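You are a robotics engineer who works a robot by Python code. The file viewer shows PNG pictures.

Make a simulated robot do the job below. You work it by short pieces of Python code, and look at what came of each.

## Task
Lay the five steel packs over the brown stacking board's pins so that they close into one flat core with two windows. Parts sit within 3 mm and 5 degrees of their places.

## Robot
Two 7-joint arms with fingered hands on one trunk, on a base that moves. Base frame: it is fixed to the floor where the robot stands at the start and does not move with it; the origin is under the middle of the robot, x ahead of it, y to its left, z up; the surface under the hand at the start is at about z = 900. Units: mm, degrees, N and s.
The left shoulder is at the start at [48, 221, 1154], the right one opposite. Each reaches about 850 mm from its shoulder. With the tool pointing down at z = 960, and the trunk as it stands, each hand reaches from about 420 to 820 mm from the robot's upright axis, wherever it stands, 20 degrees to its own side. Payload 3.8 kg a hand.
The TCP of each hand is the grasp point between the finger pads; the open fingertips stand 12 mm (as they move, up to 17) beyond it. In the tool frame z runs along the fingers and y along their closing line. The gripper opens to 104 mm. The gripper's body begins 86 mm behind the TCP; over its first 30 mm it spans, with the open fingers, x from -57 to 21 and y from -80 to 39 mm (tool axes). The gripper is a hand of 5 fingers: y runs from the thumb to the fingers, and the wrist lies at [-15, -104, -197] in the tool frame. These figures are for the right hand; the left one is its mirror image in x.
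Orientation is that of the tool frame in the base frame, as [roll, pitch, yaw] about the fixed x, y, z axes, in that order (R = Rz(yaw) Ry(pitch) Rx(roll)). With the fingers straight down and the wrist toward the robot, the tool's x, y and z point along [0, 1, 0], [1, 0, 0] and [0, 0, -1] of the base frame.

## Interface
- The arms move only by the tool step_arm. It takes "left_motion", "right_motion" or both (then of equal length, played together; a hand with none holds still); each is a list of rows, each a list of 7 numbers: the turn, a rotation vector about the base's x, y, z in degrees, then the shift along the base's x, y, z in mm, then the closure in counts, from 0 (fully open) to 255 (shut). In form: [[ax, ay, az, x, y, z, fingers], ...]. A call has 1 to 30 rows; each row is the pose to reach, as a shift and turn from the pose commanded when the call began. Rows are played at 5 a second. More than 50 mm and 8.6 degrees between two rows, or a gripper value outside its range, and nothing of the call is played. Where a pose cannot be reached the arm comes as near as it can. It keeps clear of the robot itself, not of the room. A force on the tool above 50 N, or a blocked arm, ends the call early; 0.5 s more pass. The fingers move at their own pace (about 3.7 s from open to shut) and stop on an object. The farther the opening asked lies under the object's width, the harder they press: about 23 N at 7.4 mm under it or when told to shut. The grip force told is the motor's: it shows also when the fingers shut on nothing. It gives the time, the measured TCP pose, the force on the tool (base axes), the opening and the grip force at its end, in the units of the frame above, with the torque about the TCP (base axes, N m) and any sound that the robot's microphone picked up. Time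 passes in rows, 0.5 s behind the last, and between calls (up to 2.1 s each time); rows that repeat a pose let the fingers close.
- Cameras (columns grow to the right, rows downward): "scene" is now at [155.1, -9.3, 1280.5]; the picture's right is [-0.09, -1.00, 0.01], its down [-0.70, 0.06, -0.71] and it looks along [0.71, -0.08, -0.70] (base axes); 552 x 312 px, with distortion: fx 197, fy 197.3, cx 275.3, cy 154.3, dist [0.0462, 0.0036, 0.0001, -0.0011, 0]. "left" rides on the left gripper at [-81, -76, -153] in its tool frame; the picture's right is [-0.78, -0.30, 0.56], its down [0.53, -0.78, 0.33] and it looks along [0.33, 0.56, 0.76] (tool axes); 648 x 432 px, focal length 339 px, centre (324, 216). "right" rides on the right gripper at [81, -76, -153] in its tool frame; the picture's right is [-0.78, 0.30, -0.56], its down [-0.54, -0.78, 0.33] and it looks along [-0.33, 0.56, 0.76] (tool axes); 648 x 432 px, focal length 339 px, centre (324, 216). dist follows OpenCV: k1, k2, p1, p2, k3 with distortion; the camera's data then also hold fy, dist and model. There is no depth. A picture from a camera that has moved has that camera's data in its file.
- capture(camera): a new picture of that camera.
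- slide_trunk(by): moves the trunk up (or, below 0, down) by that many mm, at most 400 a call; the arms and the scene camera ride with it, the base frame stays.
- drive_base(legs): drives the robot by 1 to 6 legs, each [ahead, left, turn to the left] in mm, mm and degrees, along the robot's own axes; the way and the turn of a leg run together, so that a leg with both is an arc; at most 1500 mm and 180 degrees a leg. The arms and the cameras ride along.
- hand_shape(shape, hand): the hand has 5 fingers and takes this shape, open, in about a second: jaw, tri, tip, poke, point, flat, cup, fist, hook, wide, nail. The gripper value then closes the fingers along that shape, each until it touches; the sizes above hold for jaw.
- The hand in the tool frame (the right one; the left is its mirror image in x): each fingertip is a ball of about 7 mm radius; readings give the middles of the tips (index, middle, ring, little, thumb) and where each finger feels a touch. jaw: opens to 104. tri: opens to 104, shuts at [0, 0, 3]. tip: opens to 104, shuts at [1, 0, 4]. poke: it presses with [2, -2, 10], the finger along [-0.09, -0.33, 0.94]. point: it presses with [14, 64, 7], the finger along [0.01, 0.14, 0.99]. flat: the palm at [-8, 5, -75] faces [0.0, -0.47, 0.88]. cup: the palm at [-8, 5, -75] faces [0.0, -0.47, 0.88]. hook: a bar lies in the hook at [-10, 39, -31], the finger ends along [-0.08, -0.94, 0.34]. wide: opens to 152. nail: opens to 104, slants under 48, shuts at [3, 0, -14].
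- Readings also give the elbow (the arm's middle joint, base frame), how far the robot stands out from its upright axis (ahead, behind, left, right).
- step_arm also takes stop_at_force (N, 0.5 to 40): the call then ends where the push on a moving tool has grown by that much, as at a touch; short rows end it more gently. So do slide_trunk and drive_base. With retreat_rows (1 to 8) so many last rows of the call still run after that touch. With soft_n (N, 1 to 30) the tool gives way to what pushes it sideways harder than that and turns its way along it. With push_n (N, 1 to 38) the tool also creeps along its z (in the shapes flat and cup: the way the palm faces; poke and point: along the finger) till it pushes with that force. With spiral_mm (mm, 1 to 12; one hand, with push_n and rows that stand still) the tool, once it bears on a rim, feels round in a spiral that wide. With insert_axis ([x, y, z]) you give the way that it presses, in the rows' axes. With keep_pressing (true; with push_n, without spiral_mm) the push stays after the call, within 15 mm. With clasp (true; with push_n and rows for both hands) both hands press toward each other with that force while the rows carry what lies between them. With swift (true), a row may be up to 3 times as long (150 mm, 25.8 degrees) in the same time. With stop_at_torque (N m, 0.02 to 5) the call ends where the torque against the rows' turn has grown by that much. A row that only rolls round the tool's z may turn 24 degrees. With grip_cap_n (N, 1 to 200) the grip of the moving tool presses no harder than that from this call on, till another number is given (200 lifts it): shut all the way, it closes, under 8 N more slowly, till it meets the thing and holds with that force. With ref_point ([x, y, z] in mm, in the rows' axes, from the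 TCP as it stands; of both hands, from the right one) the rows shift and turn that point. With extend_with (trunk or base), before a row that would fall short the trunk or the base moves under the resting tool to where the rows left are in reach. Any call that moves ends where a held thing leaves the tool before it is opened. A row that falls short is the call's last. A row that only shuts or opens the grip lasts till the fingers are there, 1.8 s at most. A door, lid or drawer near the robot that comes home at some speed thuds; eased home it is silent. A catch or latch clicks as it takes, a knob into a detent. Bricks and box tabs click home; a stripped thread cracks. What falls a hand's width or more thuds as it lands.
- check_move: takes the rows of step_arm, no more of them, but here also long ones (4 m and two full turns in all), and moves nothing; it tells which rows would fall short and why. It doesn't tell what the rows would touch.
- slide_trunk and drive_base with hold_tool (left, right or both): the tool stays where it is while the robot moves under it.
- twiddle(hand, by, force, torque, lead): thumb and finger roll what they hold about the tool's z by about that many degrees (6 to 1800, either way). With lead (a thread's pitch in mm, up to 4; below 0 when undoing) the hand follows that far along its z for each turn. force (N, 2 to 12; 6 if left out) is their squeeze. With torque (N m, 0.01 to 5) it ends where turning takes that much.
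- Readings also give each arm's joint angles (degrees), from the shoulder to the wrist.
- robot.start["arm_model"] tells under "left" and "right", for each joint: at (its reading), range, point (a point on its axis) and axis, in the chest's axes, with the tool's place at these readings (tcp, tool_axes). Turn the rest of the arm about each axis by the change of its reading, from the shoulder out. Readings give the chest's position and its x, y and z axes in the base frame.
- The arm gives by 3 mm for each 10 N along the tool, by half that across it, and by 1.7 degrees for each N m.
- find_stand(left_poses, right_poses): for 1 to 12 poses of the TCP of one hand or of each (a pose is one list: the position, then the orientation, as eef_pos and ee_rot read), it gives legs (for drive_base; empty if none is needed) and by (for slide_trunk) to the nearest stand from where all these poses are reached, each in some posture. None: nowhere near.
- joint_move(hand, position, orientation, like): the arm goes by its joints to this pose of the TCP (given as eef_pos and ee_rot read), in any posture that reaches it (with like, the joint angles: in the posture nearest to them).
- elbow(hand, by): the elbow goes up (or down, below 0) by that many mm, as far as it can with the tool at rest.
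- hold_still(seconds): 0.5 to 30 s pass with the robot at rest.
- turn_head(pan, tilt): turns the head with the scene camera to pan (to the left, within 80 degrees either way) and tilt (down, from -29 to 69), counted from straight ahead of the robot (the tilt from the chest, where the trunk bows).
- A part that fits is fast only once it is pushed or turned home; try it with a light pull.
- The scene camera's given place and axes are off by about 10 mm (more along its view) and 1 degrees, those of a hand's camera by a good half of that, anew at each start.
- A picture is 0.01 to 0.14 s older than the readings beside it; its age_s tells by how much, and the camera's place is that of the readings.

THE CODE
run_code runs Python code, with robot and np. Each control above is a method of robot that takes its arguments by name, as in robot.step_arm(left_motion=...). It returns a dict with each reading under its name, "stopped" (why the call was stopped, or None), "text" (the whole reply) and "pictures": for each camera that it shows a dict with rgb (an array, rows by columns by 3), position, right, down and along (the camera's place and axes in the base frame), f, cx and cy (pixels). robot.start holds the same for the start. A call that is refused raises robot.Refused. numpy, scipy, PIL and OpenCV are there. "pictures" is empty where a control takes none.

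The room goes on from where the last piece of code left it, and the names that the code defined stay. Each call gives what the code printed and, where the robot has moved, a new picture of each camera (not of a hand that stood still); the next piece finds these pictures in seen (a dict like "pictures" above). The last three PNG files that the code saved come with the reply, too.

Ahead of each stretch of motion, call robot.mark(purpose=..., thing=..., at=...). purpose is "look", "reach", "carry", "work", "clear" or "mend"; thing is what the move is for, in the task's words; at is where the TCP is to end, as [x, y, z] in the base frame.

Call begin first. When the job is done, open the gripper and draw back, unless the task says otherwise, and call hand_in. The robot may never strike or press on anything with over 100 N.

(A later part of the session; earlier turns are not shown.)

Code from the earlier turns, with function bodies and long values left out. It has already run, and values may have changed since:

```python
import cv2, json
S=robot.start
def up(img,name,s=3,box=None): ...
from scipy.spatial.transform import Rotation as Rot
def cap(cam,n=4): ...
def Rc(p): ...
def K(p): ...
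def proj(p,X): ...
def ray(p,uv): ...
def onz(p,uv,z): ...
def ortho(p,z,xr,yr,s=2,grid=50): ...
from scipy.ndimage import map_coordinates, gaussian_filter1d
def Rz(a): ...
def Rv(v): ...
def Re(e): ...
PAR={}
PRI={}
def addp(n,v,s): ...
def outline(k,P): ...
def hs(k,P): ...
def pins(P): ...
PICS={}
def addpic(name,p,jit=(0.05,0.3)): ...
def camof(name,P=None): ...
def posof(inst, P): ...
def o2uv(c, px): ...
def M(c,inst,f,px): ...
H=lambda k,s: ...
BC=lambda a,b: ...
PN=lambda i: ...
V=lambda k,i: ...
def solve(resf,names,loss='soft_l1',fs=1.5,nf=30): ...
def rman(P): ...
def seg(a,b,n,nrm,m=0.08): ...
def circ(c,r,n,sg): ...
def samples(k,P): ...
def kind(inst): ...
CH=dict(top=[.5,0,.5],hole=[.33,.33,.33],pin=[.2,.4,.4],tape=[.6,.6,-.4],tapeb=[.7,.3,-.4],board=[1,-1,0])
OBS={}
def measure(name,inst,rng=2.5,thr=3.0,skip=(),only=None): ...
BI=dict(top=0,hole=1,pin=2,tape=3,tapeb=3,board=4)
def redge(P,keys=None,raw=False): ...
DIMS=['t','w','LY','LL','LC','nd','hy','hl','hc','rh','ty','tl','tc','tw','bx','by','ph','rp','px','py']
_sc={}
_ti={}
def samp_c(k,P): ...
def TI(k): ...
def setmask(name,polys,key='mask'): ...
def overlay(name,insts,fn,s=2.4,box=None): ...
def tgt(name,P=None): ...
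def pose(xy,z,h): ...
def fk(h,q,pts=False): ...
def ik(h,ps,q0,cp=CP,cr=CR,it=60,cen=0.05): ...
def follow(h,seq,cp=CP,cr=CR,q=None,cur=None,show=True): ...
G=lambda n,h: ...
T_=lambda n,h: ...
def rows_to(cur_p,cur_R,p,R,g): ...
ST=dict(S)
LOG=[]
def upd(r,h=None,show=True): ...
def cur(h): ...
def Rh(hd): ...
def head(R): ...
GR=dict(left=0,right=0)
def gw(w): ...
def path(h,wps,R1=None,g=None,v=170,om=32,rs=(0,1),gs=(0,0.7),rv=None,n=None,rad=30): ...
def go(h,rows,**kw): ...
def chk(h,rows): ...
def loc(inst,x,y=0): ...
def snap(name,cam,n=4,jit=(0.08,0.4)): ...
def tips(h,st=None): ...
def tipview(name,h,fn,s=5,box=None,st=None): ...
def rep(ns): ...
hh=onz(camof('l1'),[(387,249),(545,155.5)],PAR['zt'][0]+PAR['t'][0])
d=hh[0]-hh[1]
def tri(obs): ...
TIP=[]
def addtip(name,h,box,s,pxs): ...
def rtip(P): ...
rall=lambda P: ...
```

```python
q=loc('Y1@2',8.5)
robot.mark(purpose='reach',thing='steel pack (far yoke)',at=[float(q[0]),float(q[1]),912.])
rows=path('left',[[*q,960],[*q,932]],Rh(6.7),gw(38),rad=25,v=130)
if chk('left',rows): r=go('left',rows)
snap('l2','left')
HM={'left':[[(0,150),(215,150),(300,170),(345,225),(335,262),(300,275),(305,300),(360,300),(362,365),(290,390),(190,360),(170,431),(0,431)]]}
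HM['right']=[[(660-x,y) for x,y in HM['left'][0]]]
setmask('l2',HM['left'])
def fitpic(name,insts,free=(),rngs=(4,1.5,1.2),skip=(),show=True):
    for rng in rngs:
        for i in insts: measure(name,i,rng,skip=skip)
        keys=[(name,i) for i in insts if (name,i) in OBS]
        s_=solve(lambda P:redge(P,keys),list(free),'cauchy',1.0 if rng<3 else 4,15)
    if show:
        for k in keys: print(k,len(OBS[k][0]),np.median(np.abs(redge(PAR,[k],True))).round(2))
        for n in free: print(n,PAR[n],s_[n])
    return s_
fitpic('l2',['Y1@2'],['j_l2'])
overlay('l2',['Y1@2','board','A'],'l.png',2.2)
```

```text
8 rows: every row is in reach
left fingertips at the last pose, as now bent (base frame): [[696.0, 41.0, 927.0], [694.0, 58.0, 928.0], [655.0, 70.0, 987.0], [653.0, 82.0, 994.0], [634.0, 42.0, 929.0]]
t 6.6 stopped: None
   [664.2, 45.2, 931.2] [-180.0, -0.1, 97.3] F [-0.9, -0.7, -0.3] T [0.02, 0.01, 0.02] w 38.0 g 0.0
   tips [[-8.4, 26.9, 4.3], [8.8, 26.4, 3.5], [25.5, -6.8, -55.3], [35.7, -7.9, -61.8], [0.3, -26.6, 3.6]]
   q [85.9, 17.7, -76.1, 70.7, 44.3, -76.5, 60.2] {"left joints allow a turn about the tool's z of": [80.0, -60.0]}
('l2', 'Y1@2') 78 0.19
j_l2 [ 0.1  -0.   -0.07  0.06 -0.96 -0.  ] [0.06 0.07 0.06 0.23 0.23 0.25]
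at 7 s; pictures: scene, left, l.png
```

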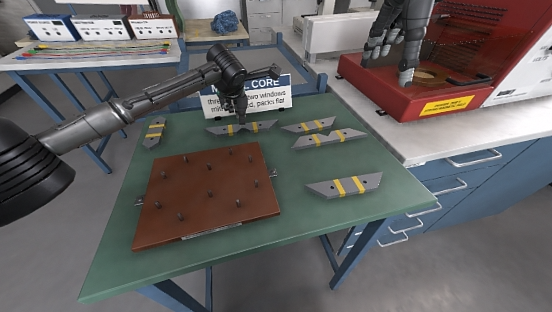

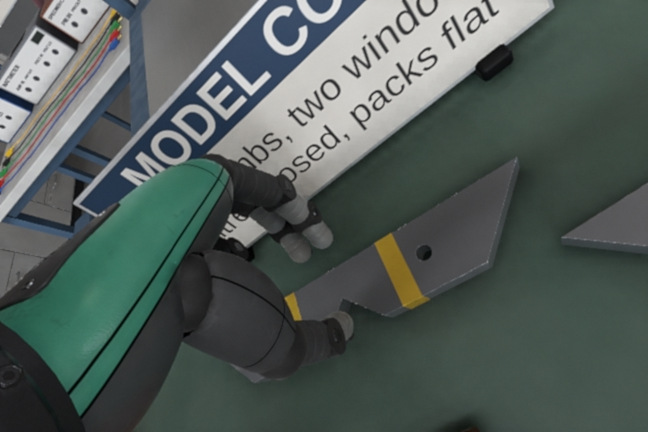

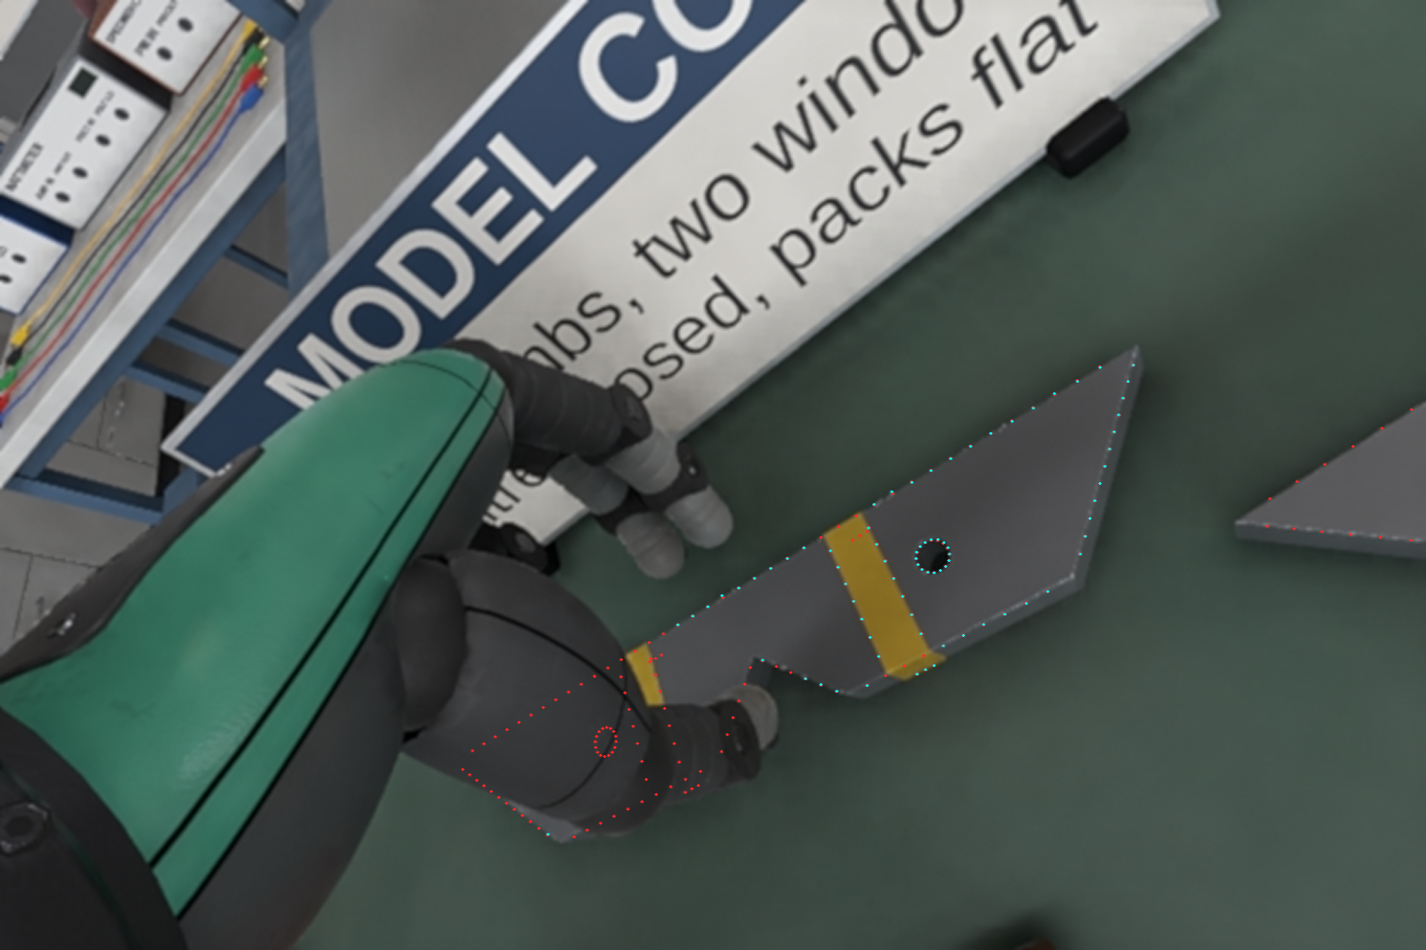

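```python
JIT=np.array([.2,.2,.2,.9,.9,.9])
for n in('left0','right0','l1','l2'): PRI['j_'+n]=(np.zeros(6),JIT.copy())
def snap(name,cam,n=4):
    p=cap(cam,n); p['st']=dict(ST); addpic(name,p,(0.2,0.9))
    if cam in HM: setmask(name,HM[cam])
    return p
def truetool(name,P=None):
    P=P or PAR; p=PICS[name]; h=p['cam']; st=p.get('st',S); m=P['m_'+h]
    R0=p['Rc']@Rv(m[:3]); p0=p['position']+p['Rc']@m[3:]; c=camof(name,P); D=np.array([c['right'],c['down'],c['along']]).T@R0.T
    return D@(np.array(st[h+'_eef_pos'])-p0)+c['position'], D@Re(st[h+'_ee_rot'])
fitpic('l2',['Y1@2','A'],['j_l2'])
sd=solve(rall,list(PAR),'cauchy',1.0,25); rep(['zt','t','w','LY','hy','rh','Y1@2','m_left','j_left0','j_l1','j_l2'])
tp,tR=truetool('l2'); q=loc('Y1@2',8.5); print(tp,head(tR),q)
d=np.r_[q-tp[:2],0]; rv=Rot.from_matrix(Rh(PAR['Y1@2'][2])@tR.T).as_rotvec(degrees=True); print(d,rv)
rows=[[*(rv*min(1,(i+1)/2)),*(d[:2]*min(1,(i+1)/2)),-z,GR['left']] for i,z in enumerate([4.5,9,13,16,18,19.5,20.5,21.5,22.5])]
r=go('left',rows,stop_at_force=3)
```

```text
('l2', 'Y1@2') 78 0.16
('l2', 'A') 12 0.19
j_l2 [ 0.07 -0.02 -0.12  0.09 -1.07 -0.14] [0.13 0.14 0.09 0.5  0.47 0.28]
zt [900.53] [1.35]
t [11.47] [0.38]
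w [40.44] [0.15]
LY [239.76] [0.68]
hy [55.02] [0.15]
rh [4.1] [0.05]
Y1@2 [657.46  45.13   6.65] [0.85 0.51 0.14]
m_left [-0.12  0.1   0.23  0.16 -1.22 -3.09] [0.19 0.16 0.16 0.76 0.81 1.01]
j_left0 [-0.1   0.06  0.08  0.27  0.82  0.52] [0.15 0.14 0.13 0.7  0.7  0.75]
j_l1 [ 0.04 -0.02  0.01 -0.23 -0.12 -0.32] [0.15 0.15 0.13 0.65 0.67 0.61]
j_l2 [ 0.04 -0.02 -0.06 -0.04 -0.74 -0.25] [0.16 0.16 0.14 0.69 0.69 0.64]
[664.84  44.79 931.71] 7.331683055797088 [665.9   46.11]
[1.06 1.32 0.  ] [-0.08  0.06 -0.68]
t 9.4 stopped: stopped in row 9 (left hand): the force on the tool changed by as much as was asked; the commanded pose now lies on the row's line, as far along as the tool got
   [666.6, 46.5, 913.2] [-179.8, 0.3, 96.2] F [-0.6, 0.4, 0.9] T [-0.02, 0.01, 0.02] w 38.2 g 0.0
   tips [[-8.4, 26.9, 4.3], [8.8, 26.4, 3.5], [25.5, -6.8, -55.3], [35.7, -7.9, -61.8], [0.3, -26.6, 3.6]]
   q [83.9, 17.9, -76.2, 69.9, 43.5, -73.9, 59.5] {'left_touch': [None, None, None, None, [-3.7, -29.5, 12.7]], "left joints allow a turn about the tool's z of": [80.0, -50.0], 'stopped in row 9 (left hand)': "the force on the tool changed by as much as was asked; the commanded pose now lies on the row's line, as far along as the tool got"}
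at 9 s; pictures: scene, left
```

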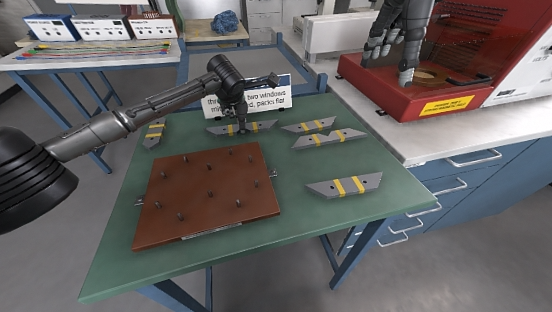

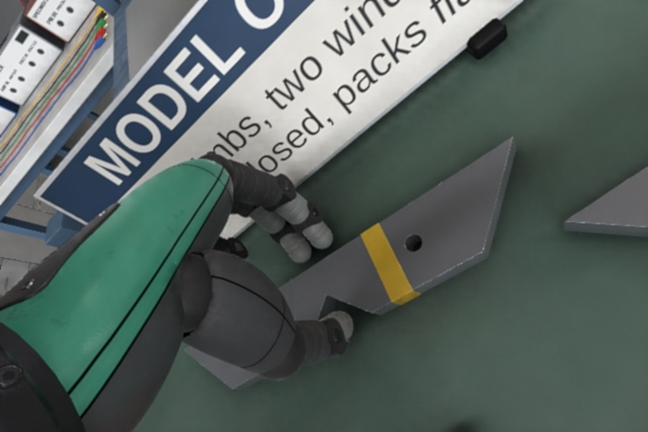

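```python
r=go('left',[[0,0,0,0,0,0,gw(10)]])
snap('l3','left')
def setheld(inst,base,zs=0.5):
    R,t=posof(base,PAR); e=Rot.from_matrix(R).as_euler('xyz',degrees=True)
    addp(inst,[*t,e[2],e[0],e[1]],[10,10,10,10,5,5])
setheld('Y1@h3','Y1@2'); fitpic('l3',['Y1@h3'],['Y1@h3']); overlay('l3',['Y1@h3','A'],'l.png',3,(170,100,648,432))
```

```text
t 10.7 stopped: None
   [665.3, 45.1, 910.8] [-179.8, 0.3, 96.2] F [-0.8, -0.1, 0.1] T [-0.02, 0.0, 0.01] w 21.2 g 15.4
   tips [[-8.3, 16.3, 2.7], [8.4, 16.6, 2.4], [24.3, -7.1, -61.6], [36.7, -6.2, -66.8], [0.3, -16.2, 1.8]]
   q [83.9, 18.0, -76.2, 70.0, 43.5, -73.8, 59.6] {'left_mean force': [-0.98, -0.54, 1.3], 'left_touch': [[-8.1, 12.1, 3.2], [8.4, 12.3, 2.2], None, None, [0.2, -11.8, 3.5]], 'right_mean force': [0.07, 0.04, 0.02], "left joints allow a turn about the tool's z of": [80.0, -50.0]}
('l3', 'Y1@h3') 58 0.17
Y1@h3 [656.8   44.97 914.8    6.26  -1.46  -3.98] [0.18 0.11 0.26 0.09 0.22 0.84]
at 11 s; pictures: scene, left, l.png
```

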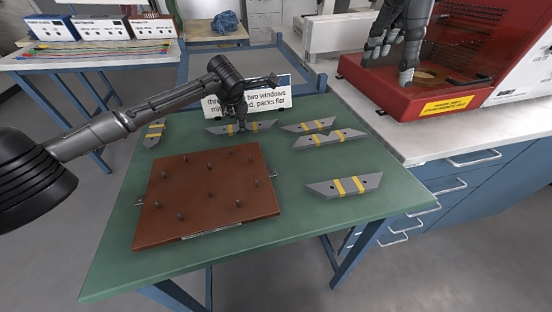

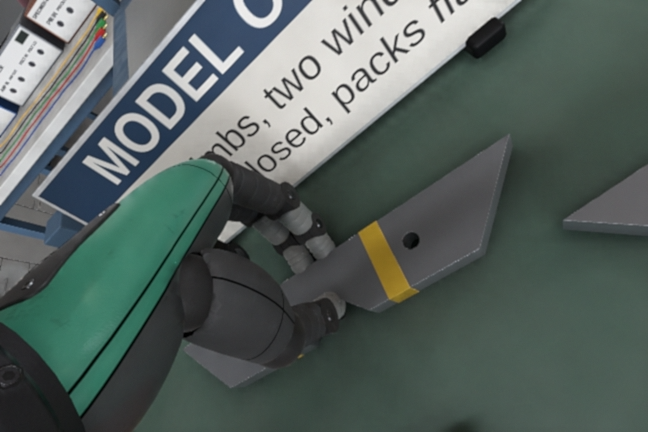

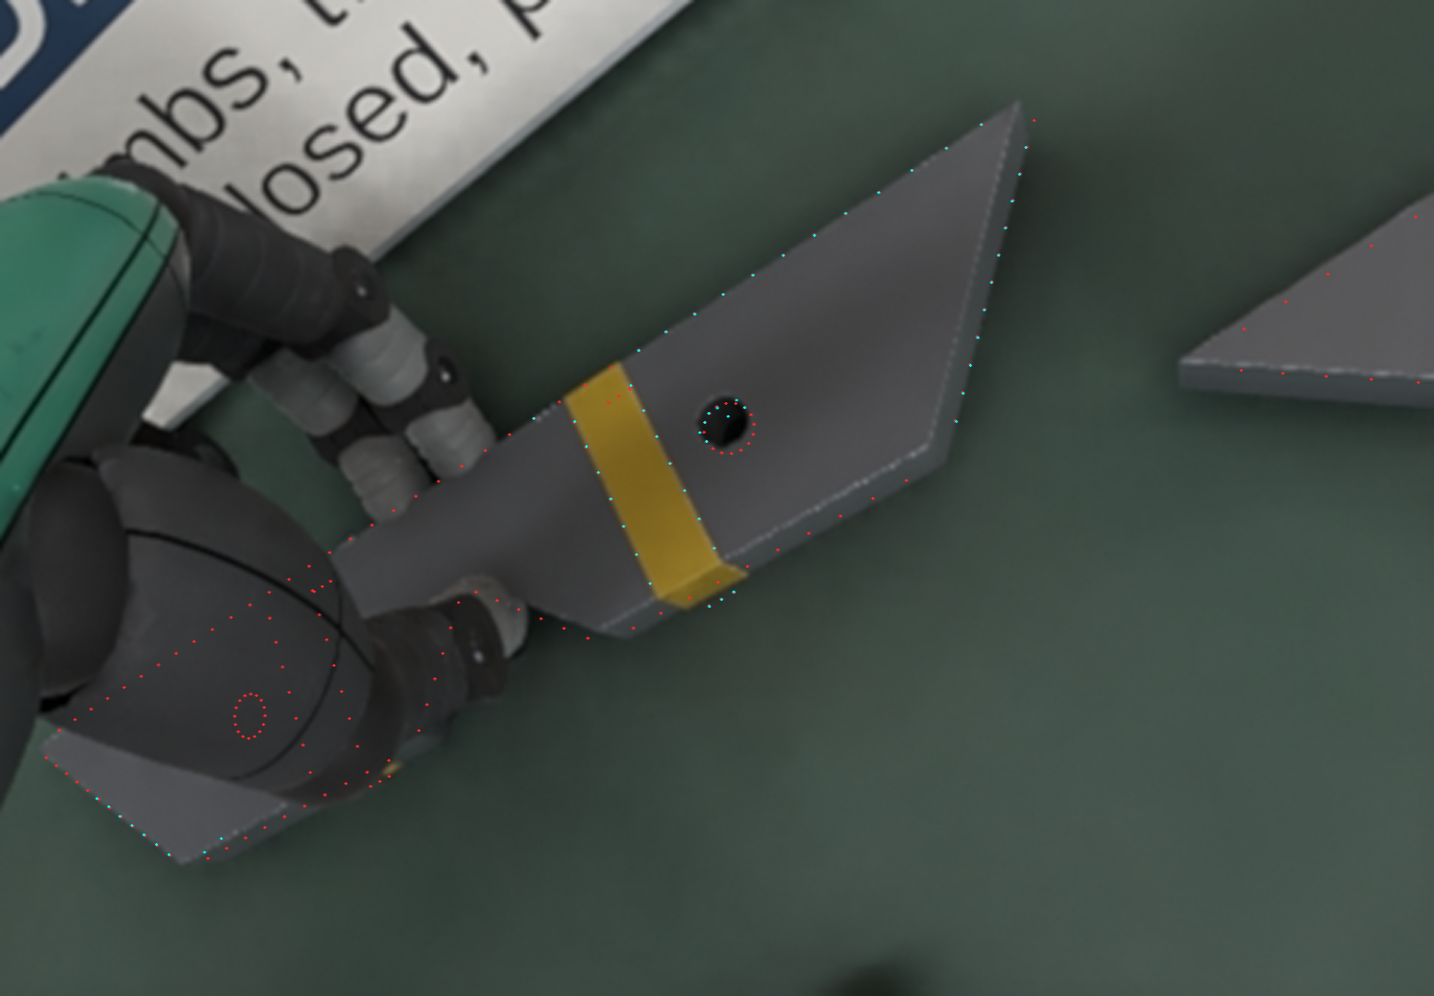

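```python
_samples0=samples
def samples(k,P):
    X,N,Tn,T=_samples0(k,P)
    if k=='board': return X,N,Tn,T
    m=T=='top'; return np.r_[X,X[m]-[0,0,P['t'][0]]],np.r_[N,N[m]],np.r_[Tn,Tn[m]],np.r_[T,['bot']*m.sum()]
_sc.clear(); _ti.clear(); BI['bot']=5; CH['bot']=[.7,-1.4,.7]
b_=PAR['bias']; addp('bias',np.zeros(6),0.25); PAR['bias'][:5]=b_
def measure(name,inst,rng=2.5,thr=2.5,skip=(),only=None):
    p=PICS[name]; c=camof(name); k=kind(inst); X,N,Tn,T=samples(k,PAR); R,t=posof(inst,PAR)
    W=X@R.T+t; uv=proj(c,W); tg=proj(c,W+0.2*Tn@R.T)-uv; nn=proj(c,W+0.2*N@R.T)-uv
    n2=np.c_[tg[:,1],-tg[:,0]]; n2/=np.linalg.norm(n2,axis=1)[:,None]+1e-12; n2*=np.sign((n2*nn).sum(1))[:,None]
    Hh,Ww=p['rgb'].shape[:2]; s=np.arange(-rng-3,rng+3.01,0.125); I=[];U=[];NN=[];SG=[]
    if 'spl' not in p:
        from scipy.ndimage import spline_filter
        p['spl']=[spline_filter(p.get('f32',p['rgb']).astype(float)[...,j]) for j in range(3)]
    tt=PAR[dict(Y='ty',L='tl',C='tc').get(k,'ty')][0]; th=PAR['t'][0]
    mks=[m for m in(p.get('mask'),p.get('mask_'+('held' if '@h' in inst else 'rest'))) if m is not None]
    side=((proj(c,W-R[:,2]*th)-uv)*n2).sum(1)   # width in px of the side face that shows
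    for i in range(len(X)):
        u,v=uv[i]; sg=dict(top=.5,hole=.45,pin=.55,tape=.5,tapeb=.7,board=1.0,bot=1.0)[T[i]]
        if T[i] in skip or not(5<u<Ww-6 and 5<v<Hh-6): continue
        if only is not None and not only(X[i],T[i]): continue
        if any(m[int(v),int(u)] for m in mks): continue
        if T[i] in('top','bot') and abs(abs(X[i,1])-tt)<9 : continue
        if T[i]=='bot' and side[i]<2: continue
        if T[i]=='top' and side[i]>0:
            if rng>2.5: continue
            sg=0.8 if side[i]>2.5 else 1.3
        if T[i]=='tapeb':
            e=np.sign(N[i,0])
            if (c['position']-W[i])@(R[:,0]*e)<0 or abs(side[i])<3.5 or rng>2.5: continue
        q=uv[i]+s[:,None]*n2[i]
        col=np.stack([map_coordinates(p['spl'][j],[q[:,1],q[:,0]],order=3,prefilter=False,mode='nearest') for j in range(3)],-1)
        ch=np.array(CH[T[i]]); out=col[-8:].mean(0); brown=out[0]>1.2*out[1]+2
        if T[i] in('top','bot') and brown: ch=np.array([0,.5,.5]) if T[i]=='top' else np.array([-.6,.4,.6])
        g=-gaussian_filter1d(col@ch,4,order=1)*8
        ok=np.abs(s)<=rng; j=np.argmax(np.where(ok,g,-1e9))
        if g[j]<thr or abs(s[j])>rng-0.1: continue
        d=0.5*(g[j-1]-g[j+1])/(g[j-1]-2*g[j]+g[j+1]); I.append(i); U.append(uv[i]+(s[j]+d*0.125)*n2[i]); NN.append(n2[i]); SG.append(sg)
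    if len(I)>3: I=np.array(I); OBS[(name,inst)]=(I,np.array(U),np.array(NN),np.array(SG),T[I])
    else: OBS.pop((name,inst),None)
    return len(I)
HMY=[[(0,150),(215,150),(305,185),(339,245),(300,278),(283,283),(297,303),(325,288),(350,300),(348,325),(315,352),(285,372),(183,341),(165,431),(0,431)]]
setmask('l3',HMY)
addp('Y1@3',PAR['Y1@2'],[3,3,3]); PRI['j_l3']=(np.zeros(6),JIT*2); OBS.pop(('l3','Y1@h3')); PAR.pop('Y1@h3')
fitpic('l3',['Y1@3','A'],['Y1@3','j_l3'],(8,4,2,1.3)); overlay('l3',['Y1@3','A'],'l.png',3,(170,100,648,432))
print(PAR['Y1@2'],truetool('l3'))
print(PICS['l3']['position'],PICS['l3']['along'],seen['left']['position'],seen['left']['along'],r['pictures']['left']['position'])
for l in LOG[1:]:
    x,R=fk('left',l['left_joint angles']); cr=np.array(l['chest axes']).T
    print(l['left_eef_pos'],cr@x+l['chest position'],l['left_ee_rot'],Rot.from_matrix(cr@R).as_euler('xyz',degrees=True),l['chest position'],l['chest axes'][0],l['robot x, y, heading'])
```

```text
('l3', 'Y1@3') 86 0.13
('l3', 'A') 12 0.22
Y1@3 [658.1   45.6    7.02] [0.73 0.26 0.32]
j_l3 [ 0.02  0.07  0.12  0.53  0.4  -1.07] [0.27 0.22 0.25 0.75 0.62 0.33]
[657.46  45.13   6.65] (array([664.34,  44.27, 911.12]), array([[-0.11,  0.99, -0.  ],
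       [ 0.99,  0.11, -0.01],
       [-0.01, -0.  , -1.  ]]))
Traceback (most recent call last):
  File "code17", line 49, in <module>
    print(PICS['l3']['position'],PICS['l3']['along'],seen['left']['position'],seen['left']['along'],r['pictures']['left']['position'])
                                                                                                    ~~~~~~~~~~~~~^^^^^^^^
KeyError: 'left'
at 11 s; pictures: l.png
```

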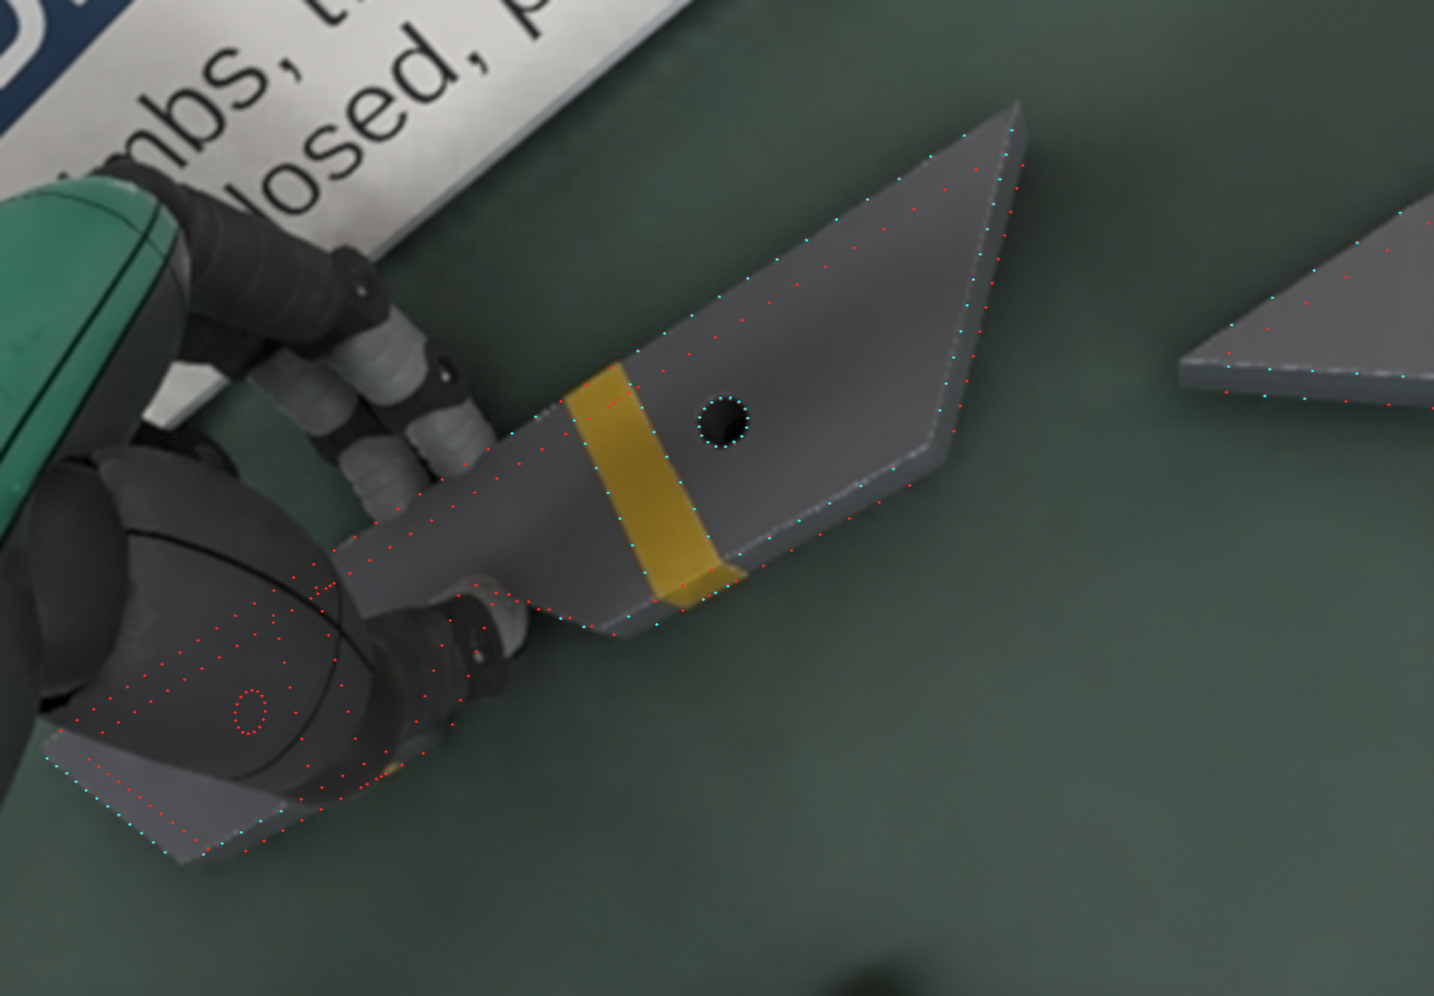

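```python
print(PICS['l3']['position'],PICS['l3']['along'],seen['left']['position'],seen['left']['along'])
for l in LOG[1:]:
    x,R=fk('left',l['left_joint angles']); cr=np.array(l['chest axes']).T
    print(l['left_eef_pos'],cr@x+l['chest position'],l['left_ee_rot'],Rot.from_matrix(cr@R).as_euler('xyz',degrees=True),l['chest position'],l['chest axes'][0],l['robot x, y, heading'])
for n in('left0','l1','l2','l3'):
    p=PICS[n]; st=p.get('st',S); R=Re(st['left_ee_rot']); print(n,R.T@(p['position']-st['left_eef_pos']),Rot.from_matrix(R.T@p['Rc']).as_rotvec(degrees=True))
print(LOG[-1]['text'])
```

```text
[ 600.2  -42.1 1064.7] [ 0.51  0.39 -0.77] [ 600.2  -42.1 1064.7] [ 0.51  0.39 -0.77]
[626.2, 124.1, 968.6] [625.59 123.29 969.05] [179.8, -0.1, 97.2] [179.79  -0.02  97.21] [8.9, -0.3, 1159.4] [0.9911, 0.0, -0.1331] [-1.6, -2.5, 0.4]
[664.2, 45.2, 931.2] [665.05  45.29 931.85] [-180.0, -0.1, 97.3] [-179.93   -0.16   97.11] [9.7, -0.1, 1159.5] [0.9911, 0.0, -0.1329] [-1.6, -2.5, 0.4]
[666.6, 46.5, 913.2] [666.91  46.78 911.98] [-179.8, 0.3, 96.2] [-179.75    0.29   96.22] [9.5, -0.1, 1159.5] [0.9912, 0.0, -0.1327] [-1.6, -2.5, 0.4]
[665.3, 45.1, 910.8] [667.11  46.86 912.24] [-179.8, 0.3, 96.2] [-179.82    0.4    96.25] [9.5, -0.2, 1159.5] [0.9912, 0.0, -0.1327] [-1.6, -2.5, 0.4]
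left0 [ -82.3  -75.7 -153.2] [ -38.57  -38.54 -143.55]
l1 [ -82.27  -77.02 -152.31] [ -38.43  -38.43 -143.63]
l2 [ -81.85  -76.76 -153.14] [ -38.53  -38.42 -143.4 ]
l3 [ -80.46  -74.67 -153.22] [ -38.59  -38.46 -143.76]
clock: 10.7
left_eef_pos: [665.3, 45.1, 910.8]
left_ee_rot: [-179.8, 0.3, 96.2]
left_contact_force: [-0.8, -0.1, 0.1]
left_mean force: [-0.98, -0.54, 1.3]
left_ft_torque: [-0.02, 0.0, 0.01]
left_gripper_width: 21.2
left_grip_force: 15.4
left_shape: tri
left_fingertips: [[-8.3, 16.3, 2.7], [8.4, 16.6, 2.4], [24.3, -7.1, -61.6], [36.7, -6.2, -66.8], [0.3, -16.2, 1.8]]
left_touch: [[-8.1, 12.1, 3.2], [8.4, 12.3, 2.2], -, -, [0.2, -11.8, 3.5]]
left_joint angles: [83.9, 18.0, -76.2, 70.0, 43.5, -73.8, 59.6]
left_elbow: [327.2, 284.7, 1093.0]
right_eef_pos: [470.5, -220.7, 1153.4]
right_ee_rot: [180.0, -0.1, 90.0]
right_contact_force: [-0.5, 0.0, 0.6]
right_mean force: [0.07, 0.04, 0.02]
right_ft_torque: [-0.03, -0.02, -0.02]
right_gripper_width: 103.7
right_grip_force: 0.1
right_shape: jaw
right_fingertips: [[6.5, 58.4, 2.7], [-10.7, 59.1, 4.0], [-27.2, 59.6, -0.7], [-42.8, 57.0, -19.1], [0.5, -58.7, 2.0]]
right_joint angles: [-4.3, 127.2, 36.1, 117.4, 103.9, -63.3, 49.8]
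right_elbow: [113.0, -445.4, 1335.0]
left joints allow a turn about the tool's z of: [80.0, -50.0]
trunk travel left (down, up): [-232.0, 224.0]
robot x, y, heading: [-1.6, -2.5, 0.4]
stands out: [721.0, 316.0, 358.0, 523.0]
chest position: [9.5, -0.2, 1159.5]
chest axes: [[0.9912, 0.0, -0.1327], [0.0, 1.0, 0.0002], [0.1327, -0.0002, 0.9912]]
head pan, tilt: [-5.4, 36.8]
at 11 s; pictures: none, as the robot has not moved
```

```python
g=tgt('far')
robot.mark(purpose='carry',thing='steel pack (far yoke)',at=[float(g[0]+8),float(g[1]+1),926.])
r=go('left',[[0,0,0,0,0,z,gw(8)] for z in(1.5,5,10,15,18)])
snap('l4','left'); setmask('l4',HMY)
def inhand(inst,name,P=None):   # pose of a pack in the camera's frame
    c=camof(name,P); R,t=posof(inst,P or PAR); Q=Rc(c); return Q.T@R,Q.T@(t-c['position'])
def carryover(inst,name,inst0,name0):
    R,t=inhand(inst0,name0); c=camof(name); Q=Rc(c); R=Q@R; t=Q@t+c['position']; e=Rot.from_matrix(R).as_euler('xyz',degrees=True)
    addp(inst,[*t,e[2],e[0],e[1]],[10,10,10,10,5,5]); print('expected',PAR[inst])
carryover('Y1@h4','l4','Y1@3','l3')
fitpic('l4',['Y1@h4'],['Y1@h4'],(8,4,2,1.3)); overlay('l4',['Y1@h4','A'],'l.png',3,(170,100,648,432))
```

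```text
t 12.1 stopped: None
   [666.2, 46.9, 928.0] [-179.8, 0.3, 96.3] F [0.9, 0.1, -5.9] T [0.03, -0.03, 0.01] w 19.0 g 23.4
   tips [[-8.3, 16.3, 2.7], [8.4, 16.6, 2.4], [24.8, -4.1, -64.9], [36.7, -5.7, -70.8], [0.3, -16.2, 1.8]]
   q [85.1, 18.1, -75.2, 70.6, 44.2, -75.6, 58.9] {'left_touch': [[-7.7, 11.0, 3.1], [9.6, 12.5, 3.3], None, None, [-0.6, -11.8, 2.3]], "left joints allow a turn about the tool's z of": [80.0, -60.0]}
expected [658.66  45.99 927.69   7.12   0.06  -0.17]
('l4', 'Y1@h4') 87 0.14
Y1@h4 [658.38  46.09 926.7    5.92   0.06  -0.81] [0.12 0.1  0.25 0.07 0.15 0.48]
at 12 s; pictures: scene, left, l.png
```

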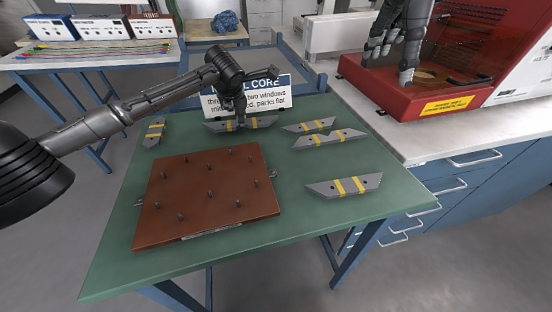

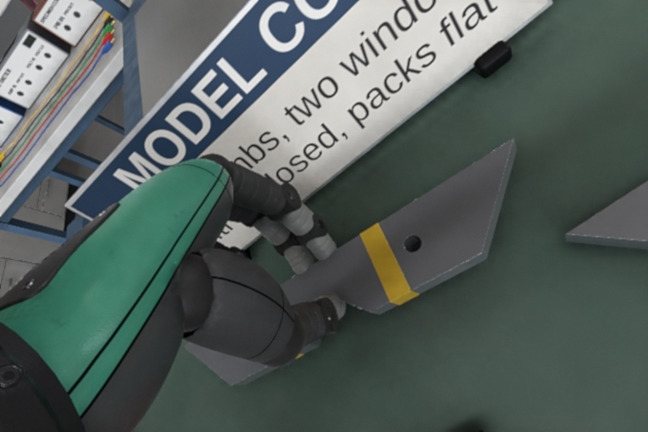

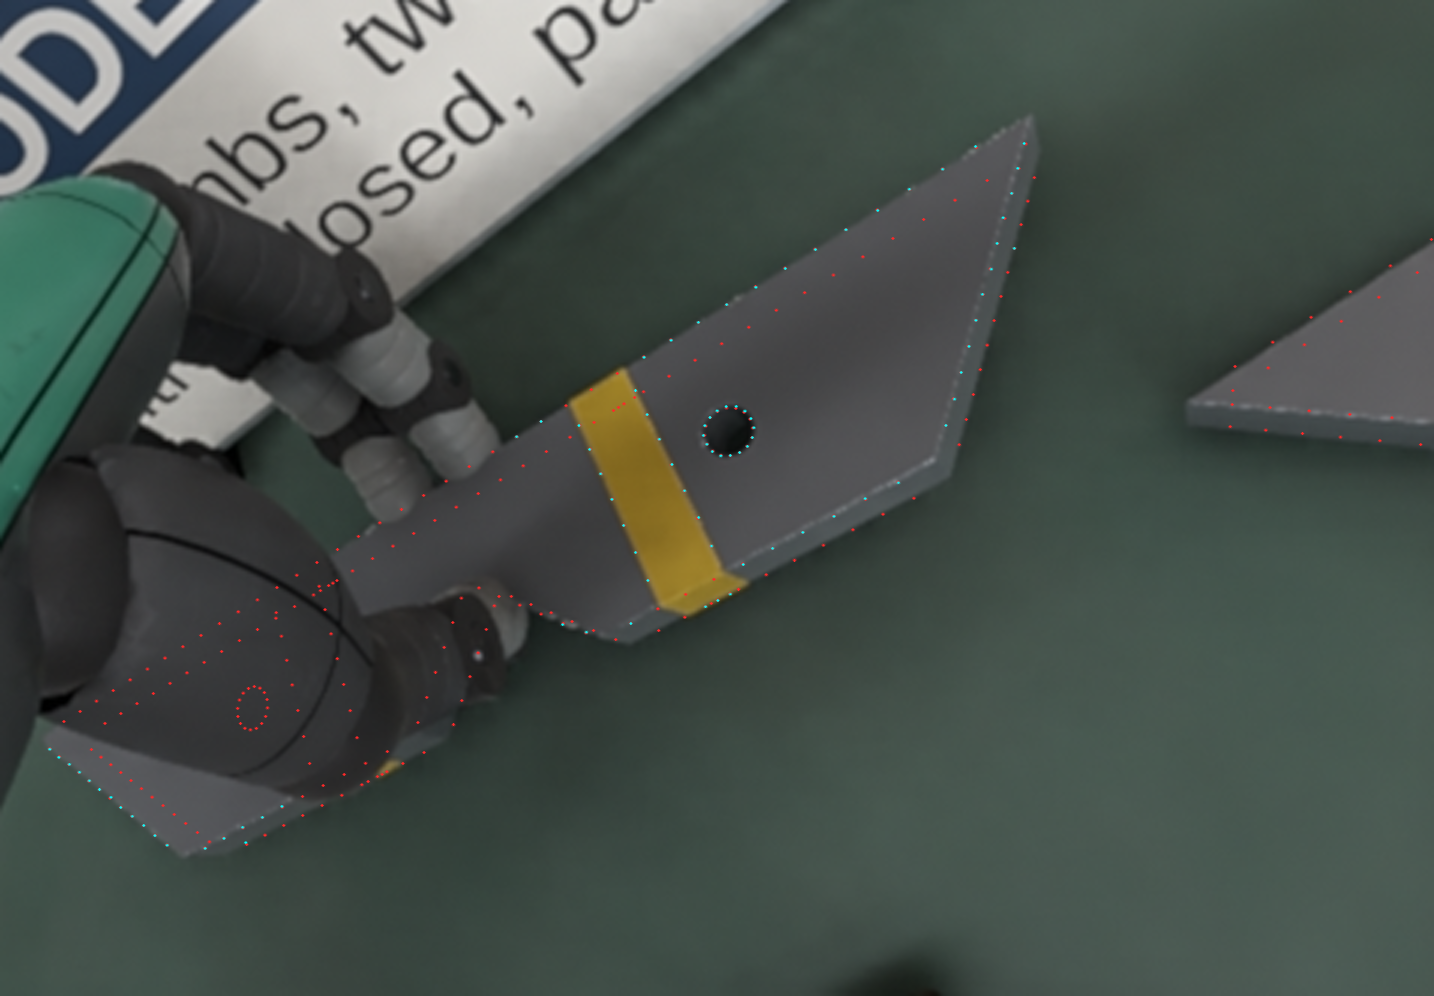

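```python
def fkpose(h,st=None):
    st=st or ST; x,R=fk(h,st[h+'_joint angles']); cr=np.array(st['chest axes']).T; u,_,vt=np.linalg.svd(cr@R); return cr@x+st['chest position'],u@vt
def cur(h): 
    p,R=fkpose(h); return 0.6*p+0.4*np.array(ST[h+'_eef_pos'],float),Re(ST[h+'_ee_rot'])
def ztop(): return PAR['zt'][0]+PAR['bt'][0]+PAR['ph'][0]
def delta(h,inst,slot,z,off=(0,0),tp=None):
    """turn and TCP shift that bring the held pack level over its slot, its top at z"""
    R,t=posof(inst,PAR); g=tgt(slot); Rg=Rz(g[2]); tg=np.array([g[0],g[1],z])+Rg@[off[0],off[1],0]
    D=Rg@R.T; p=cur(h)[0] if tp is None else tp
    return Rot.from_matrix(D).as_rotvec(degrees=True), tg+D@(p-t)-p
rv,d=delta('left','Y1@h4','far',ztop()+10+7,(0.4,0)); print(rv,d)
p0=cur('left')[0]; p1=p0+d
rows=path('left',[[p0[0],p0[1],p1[2]+14],[p1[0],p1[1],p1[2]+14],p1],rv=rv,v=120,rad=35)
if chk('left',rows): r=go('left',rows)
snap('l5','left'); setmask('l5',HMY); snap('s5','scene')
carryover('Y1@h5','l5','Y1@h4','l4')
fitpic('l5',['Y1@h5'],['Y1@h5'],(5,2,1.3)); overlay('l5',['Y1@h5','board'],'l.png',3,(170,100,648,432))
```

```text
[-0.17  0.8   3.55] [-131.21   80.73   23.98]
11 rows: every row is in reach
left fingertips at the last pose, as now bent (base frame): [[552.0, 122.0, 950.0], [549.0, 139.0, 950.0], [527.0, 152.0, 1018.0], [524.0, 164.0, 1024.0], [519.0, 125.0, 951.0]]
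t 14.6 stopped: None
   [535.4, 127.1, 952.9] [-178.8, 0.1, 100.0] F [0.6, -0.8, -6.6] T [0.07, -0.08, 0.02] w 18.7 g 23.1
   tips [[-8.3, 16.3, 2.7], [8.4, 16.6, 2.4], [24.8, -4.1, -64.9], [36.7, -5.7, -70.8], [-0.4, -15.9, 2.9]]
   q [80.9, 44.6, -71.6, 112.0, 47.0, -89.4, 71.6] {'left_touch': [[-7.7, 10.9, 2.8], [8.7, 12.1, 3.1], None, None, [0.7, -12.1, 1.7]], "left joints allow a turn about the tool's z of": [210.0, -120.0]}
expected [527.6  127.72 953.11   9.52   0.24   0.28]
('l5', 'Y1@h5') 108 0.13
Y1@h5 [527.66 127.8  952.93   9.55   0.11   0.28] [0.09 0.08 0.2  0.06 0.12 0.42]
at 15 s; pictures: scene, left, l.png
```

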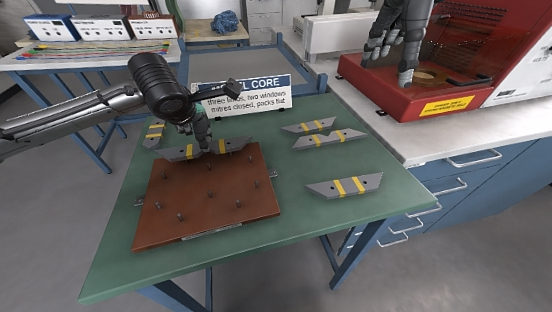

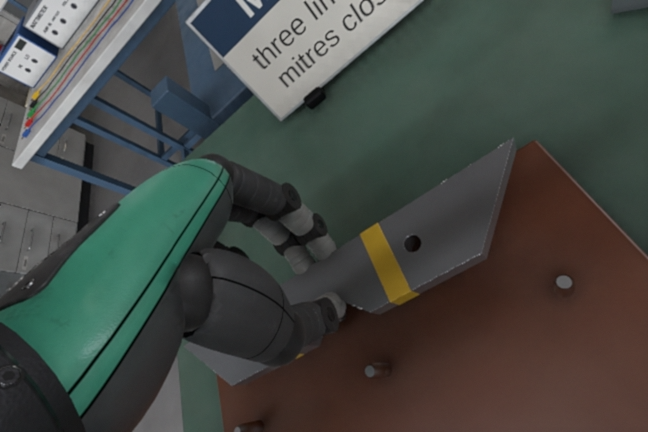

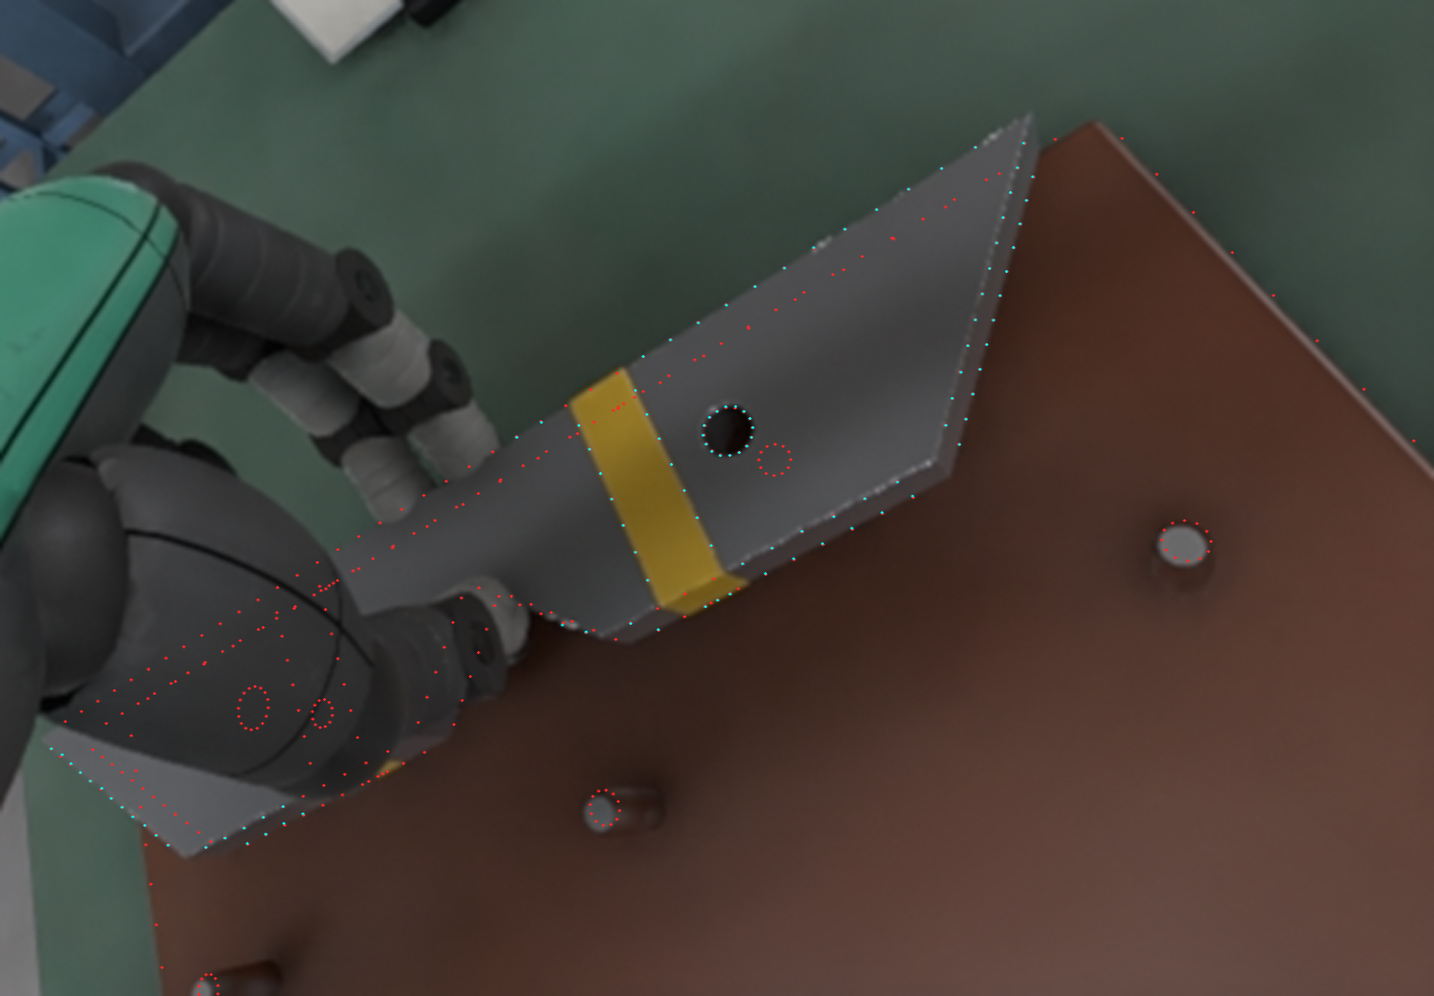

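```python
def visible_fn(name,inst,occ,mg=2.5):
    c=camof(name)['position']; R,t=posof(inst,PAR); O=[]
    for o in occ:
        if o==inst or o=='board': continue
        Ro,to=posof(o,PAR); O.append((Ro,to,outline(kind(o),PAR).astype(np.float32)))
    def f(X,T):
        W=R@X+t
        for Ro,to,poly in O:
            a=Ro.T@(c-to); b=Ro.T@(W-to)
            for z in(0,-5,-10.5):
                s=(z-a[2])/(b[2]-a[2])
                if s<1.004 and cv2.pointPolygonTest(poly,tuple(float(x) for x in(a+(b-a)*s)[:2]),True)>-mg: return False
        return True
    return f
def armmask(name):
    p=PICS[name]; c=camof(name); st=p['st']; m=np.zeros(p['rgb'].shape[:2],np.uint8)
    for h in('left','right'):
        R=Re(st[h+'_ee_rot']); t=np.array(st[h+'_eef_pos']); sx=1 if h=='right' else -1; F=np.array(st[h+'_fingertips']); w=lambda v:R@(np.array(v,float)*[sx,1,1])+t; F=F*[sx,1,1]
        caps=[(w(F[0]),w([10,35,-60]),12),(w(F[1]),w([-10,35,-60]),12),(w(F[4]),w([5,-35,-45]),15),(w([5,-30,-50]),w([0,-30,-100]),25),(w([-20,15,-80]),w([-15,-104,-197]),45),(w([-15,-104,-197]),np.array(st[h+'_elbow']),48),(w([81,-76,-153]),w([0,-76,-165]),24)]
        for a,b,rr in caps:
            for s in np.linspace(0,1,14):
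                x=a+(b-a)*s; d=x-c['position']; d/=np.linalg.norm(d); u=np.cross(d,[0,0,1]); u/=np.linalg.norm(u); v=np.cross(d,u)
                q=proj(c,np.array([x+rr*(u*np.cos(k)+v*np.sin(k)) for k in np.arange(0,6.28,.5)]))
                if np.abs(q).max()<1500: cv2.fillConvexPoly(m,q.astype(np.int32),1)
    p['mask']=m
def fitall(pairs,free,rngs=(4,2,1.3),show=True,occ=()):
    for rng in rngs:
        for n,insts in pairs.items():
            sc=PICS[n]['cam']=='scene'
            for i in insts: measure(n,i,min(rng,2) if sc else rng,only=visible_fn(n,i,list(insts)+list(occ),5 if sc else 2.5),skip=('tapeb','bot','pin') if sc else ('tapeb',))
        keys=[(n,i) for n in pairs for i in pairs[n] if (n,i) in OBS]
        s_=solve(lambda P:redge(P,keys),list(free),'cauchy',1.0 if rng<3 else 3,15)
    if show:
        print([(k,len(OBS[k][0]),float(np.median(np.abs(redge(PAR,[k],True))).round(2))) for k in keys])
        for n in free: print(n,PAR[n],s_[n])
def err(inst,slot):
    R,t=posof(inst,PAR); g=tgt(slot); Rg=Rz(g[2]); k=kind(inst); out=[]
    for s in(1,-1):
        out.append(Rg.T@(R@[0,s*hs(k,PAR),-PAR['t'][0]]+t-[g[0],g[1],ztop()])-[0,s*hs(k,PAR),0])
    print(inst,'hole bottoms less pin tops (out, along, up):',out[0],out[1]); return np.array(out)
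armmask('s5')
fitall({'l5':['Y1@h5','board']},['Y1@h5','j_l5']); err('Y1@h5','far')
fitall({'l5':['Y1@h5','board'],'s5':['Y1@h5','board','Y2','A','B']},['Y1@h5','j_l5','j_s5'],(2,1.3)); err('Y1@h5','far')
for (n,i) in list(OBS):
    if n not in('l5','s5'): measure(n,i,1.3,skip=('tapeb','bot','pin') if PICS[n]['cam']=='scene' else ('tapeb','bot'))
sd=solve(rall,list(PAR),'cauchy',1.0,15); rep(DIMS+['zt','bt','bias','m_left','board','j_l5']); err('Y1@h5','far')
overlay('l5',['Y1@h5','board'],'l.png',3,(170,100,648,432)); overlay('s5',['Y1@h5','board'],'s.png',8,(125,110,295,255))
```

```text
[(('l5', 'Y1@h5'), 105, 0.15), (('l5', 'board'), 36, 0.2)]
Y1@h5 [528.46 126.93 952.09   9.5    0.19   0.2 ] [0.16 0.13 0.31 0.1  0.16 0.46]
j_l5 [ 0.04 -0.06  0.06  1.29 -0.61  0.62] [0.14 0.12 0.1  0.41 0.46 0.27]
Y1@h5 hole bottoms less pin tops (out, along, up): [1.65 0.42 7.01] [1.72 0.42 6.65]
[(('l5', 'Y1@h5'), 105, 0.16), (('l5', 'board'), 36, 0.24), (('s5', 'Y1@h5'), 110, 0.12), (('s5', 'board'), 63, 0.11), (('s5', 'Y2'), 141, 0.09), (('s5', 'A'), 123, 0.12), (('s5', 'B'), 124, 0.09)]
Y1@h5 [528.43 126.93 952.37   9.48   0.15   0.25] [0.15 0.12 0.28 0.09 0.13 0.41]
j_l5 [ 0.07 -0.06  0.04  1.16 -0.57  0.46] [0.13 0.12 0.09 0.39 0.45 0.26]
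j_s5 [ 0.03  0.03 -0.06 -0.35  0.48  0.35] [0.06 0.06 0.04 0.64 0.52 0.27]
Y1@h5 hole bottoms less pin tops (out, along, up): [1.63 0.41 7.26] [1.66 0.41 6.97]
t [10.86] [0.7]
w [40.31] [0.14]
LY [239.46] [0.64]
LL [199.53] [0.55]
LC [160.35] [0.91]
nd [20.32] [0.12]
hy [55.] [0.14]
hl [40.02] [0.11]
hc [39.98] [0.15]
rh [4.16] [0.04]
ty [37.98] [0.1]
tl [23.01] [0.08]
tc [23.01] [0.2]
tw [6.02] [0.04]
bx [114.84] [0.3]
by [134.56] [0.34]
ph [20.95] [0.48]
rp [2.73] [0.08]
px [79.87] [0.22]
py [99.87] [0.25]
zt [901.01] [1.41]
bt [13.08] [0.81]
bias [0.02 0.06 0.07 0.05 0.01 0.01] [0.03 0.03 0.1  0.03 0.11 0.24]
m_left [-0.29  0.15  0.22  0.12 -1.71 -3.1 ] [0.18 0.15 0.14 0.68 0.74 0.93]
board [447.34 113.04   9.55] [0.53 0.57 0.13]
j_l5 [ 0.04  0.03  0.02  0.43 -0.26  0.16] [0.16 0.14 0.13 0.6  0.6  0.53]
Y1@h5 hole bottoms less pin tops (out, along, up): [1.61 0.47 6.99] [1.64 0.47 7.03]
at 15 s; pictures: l.png, s.png
```

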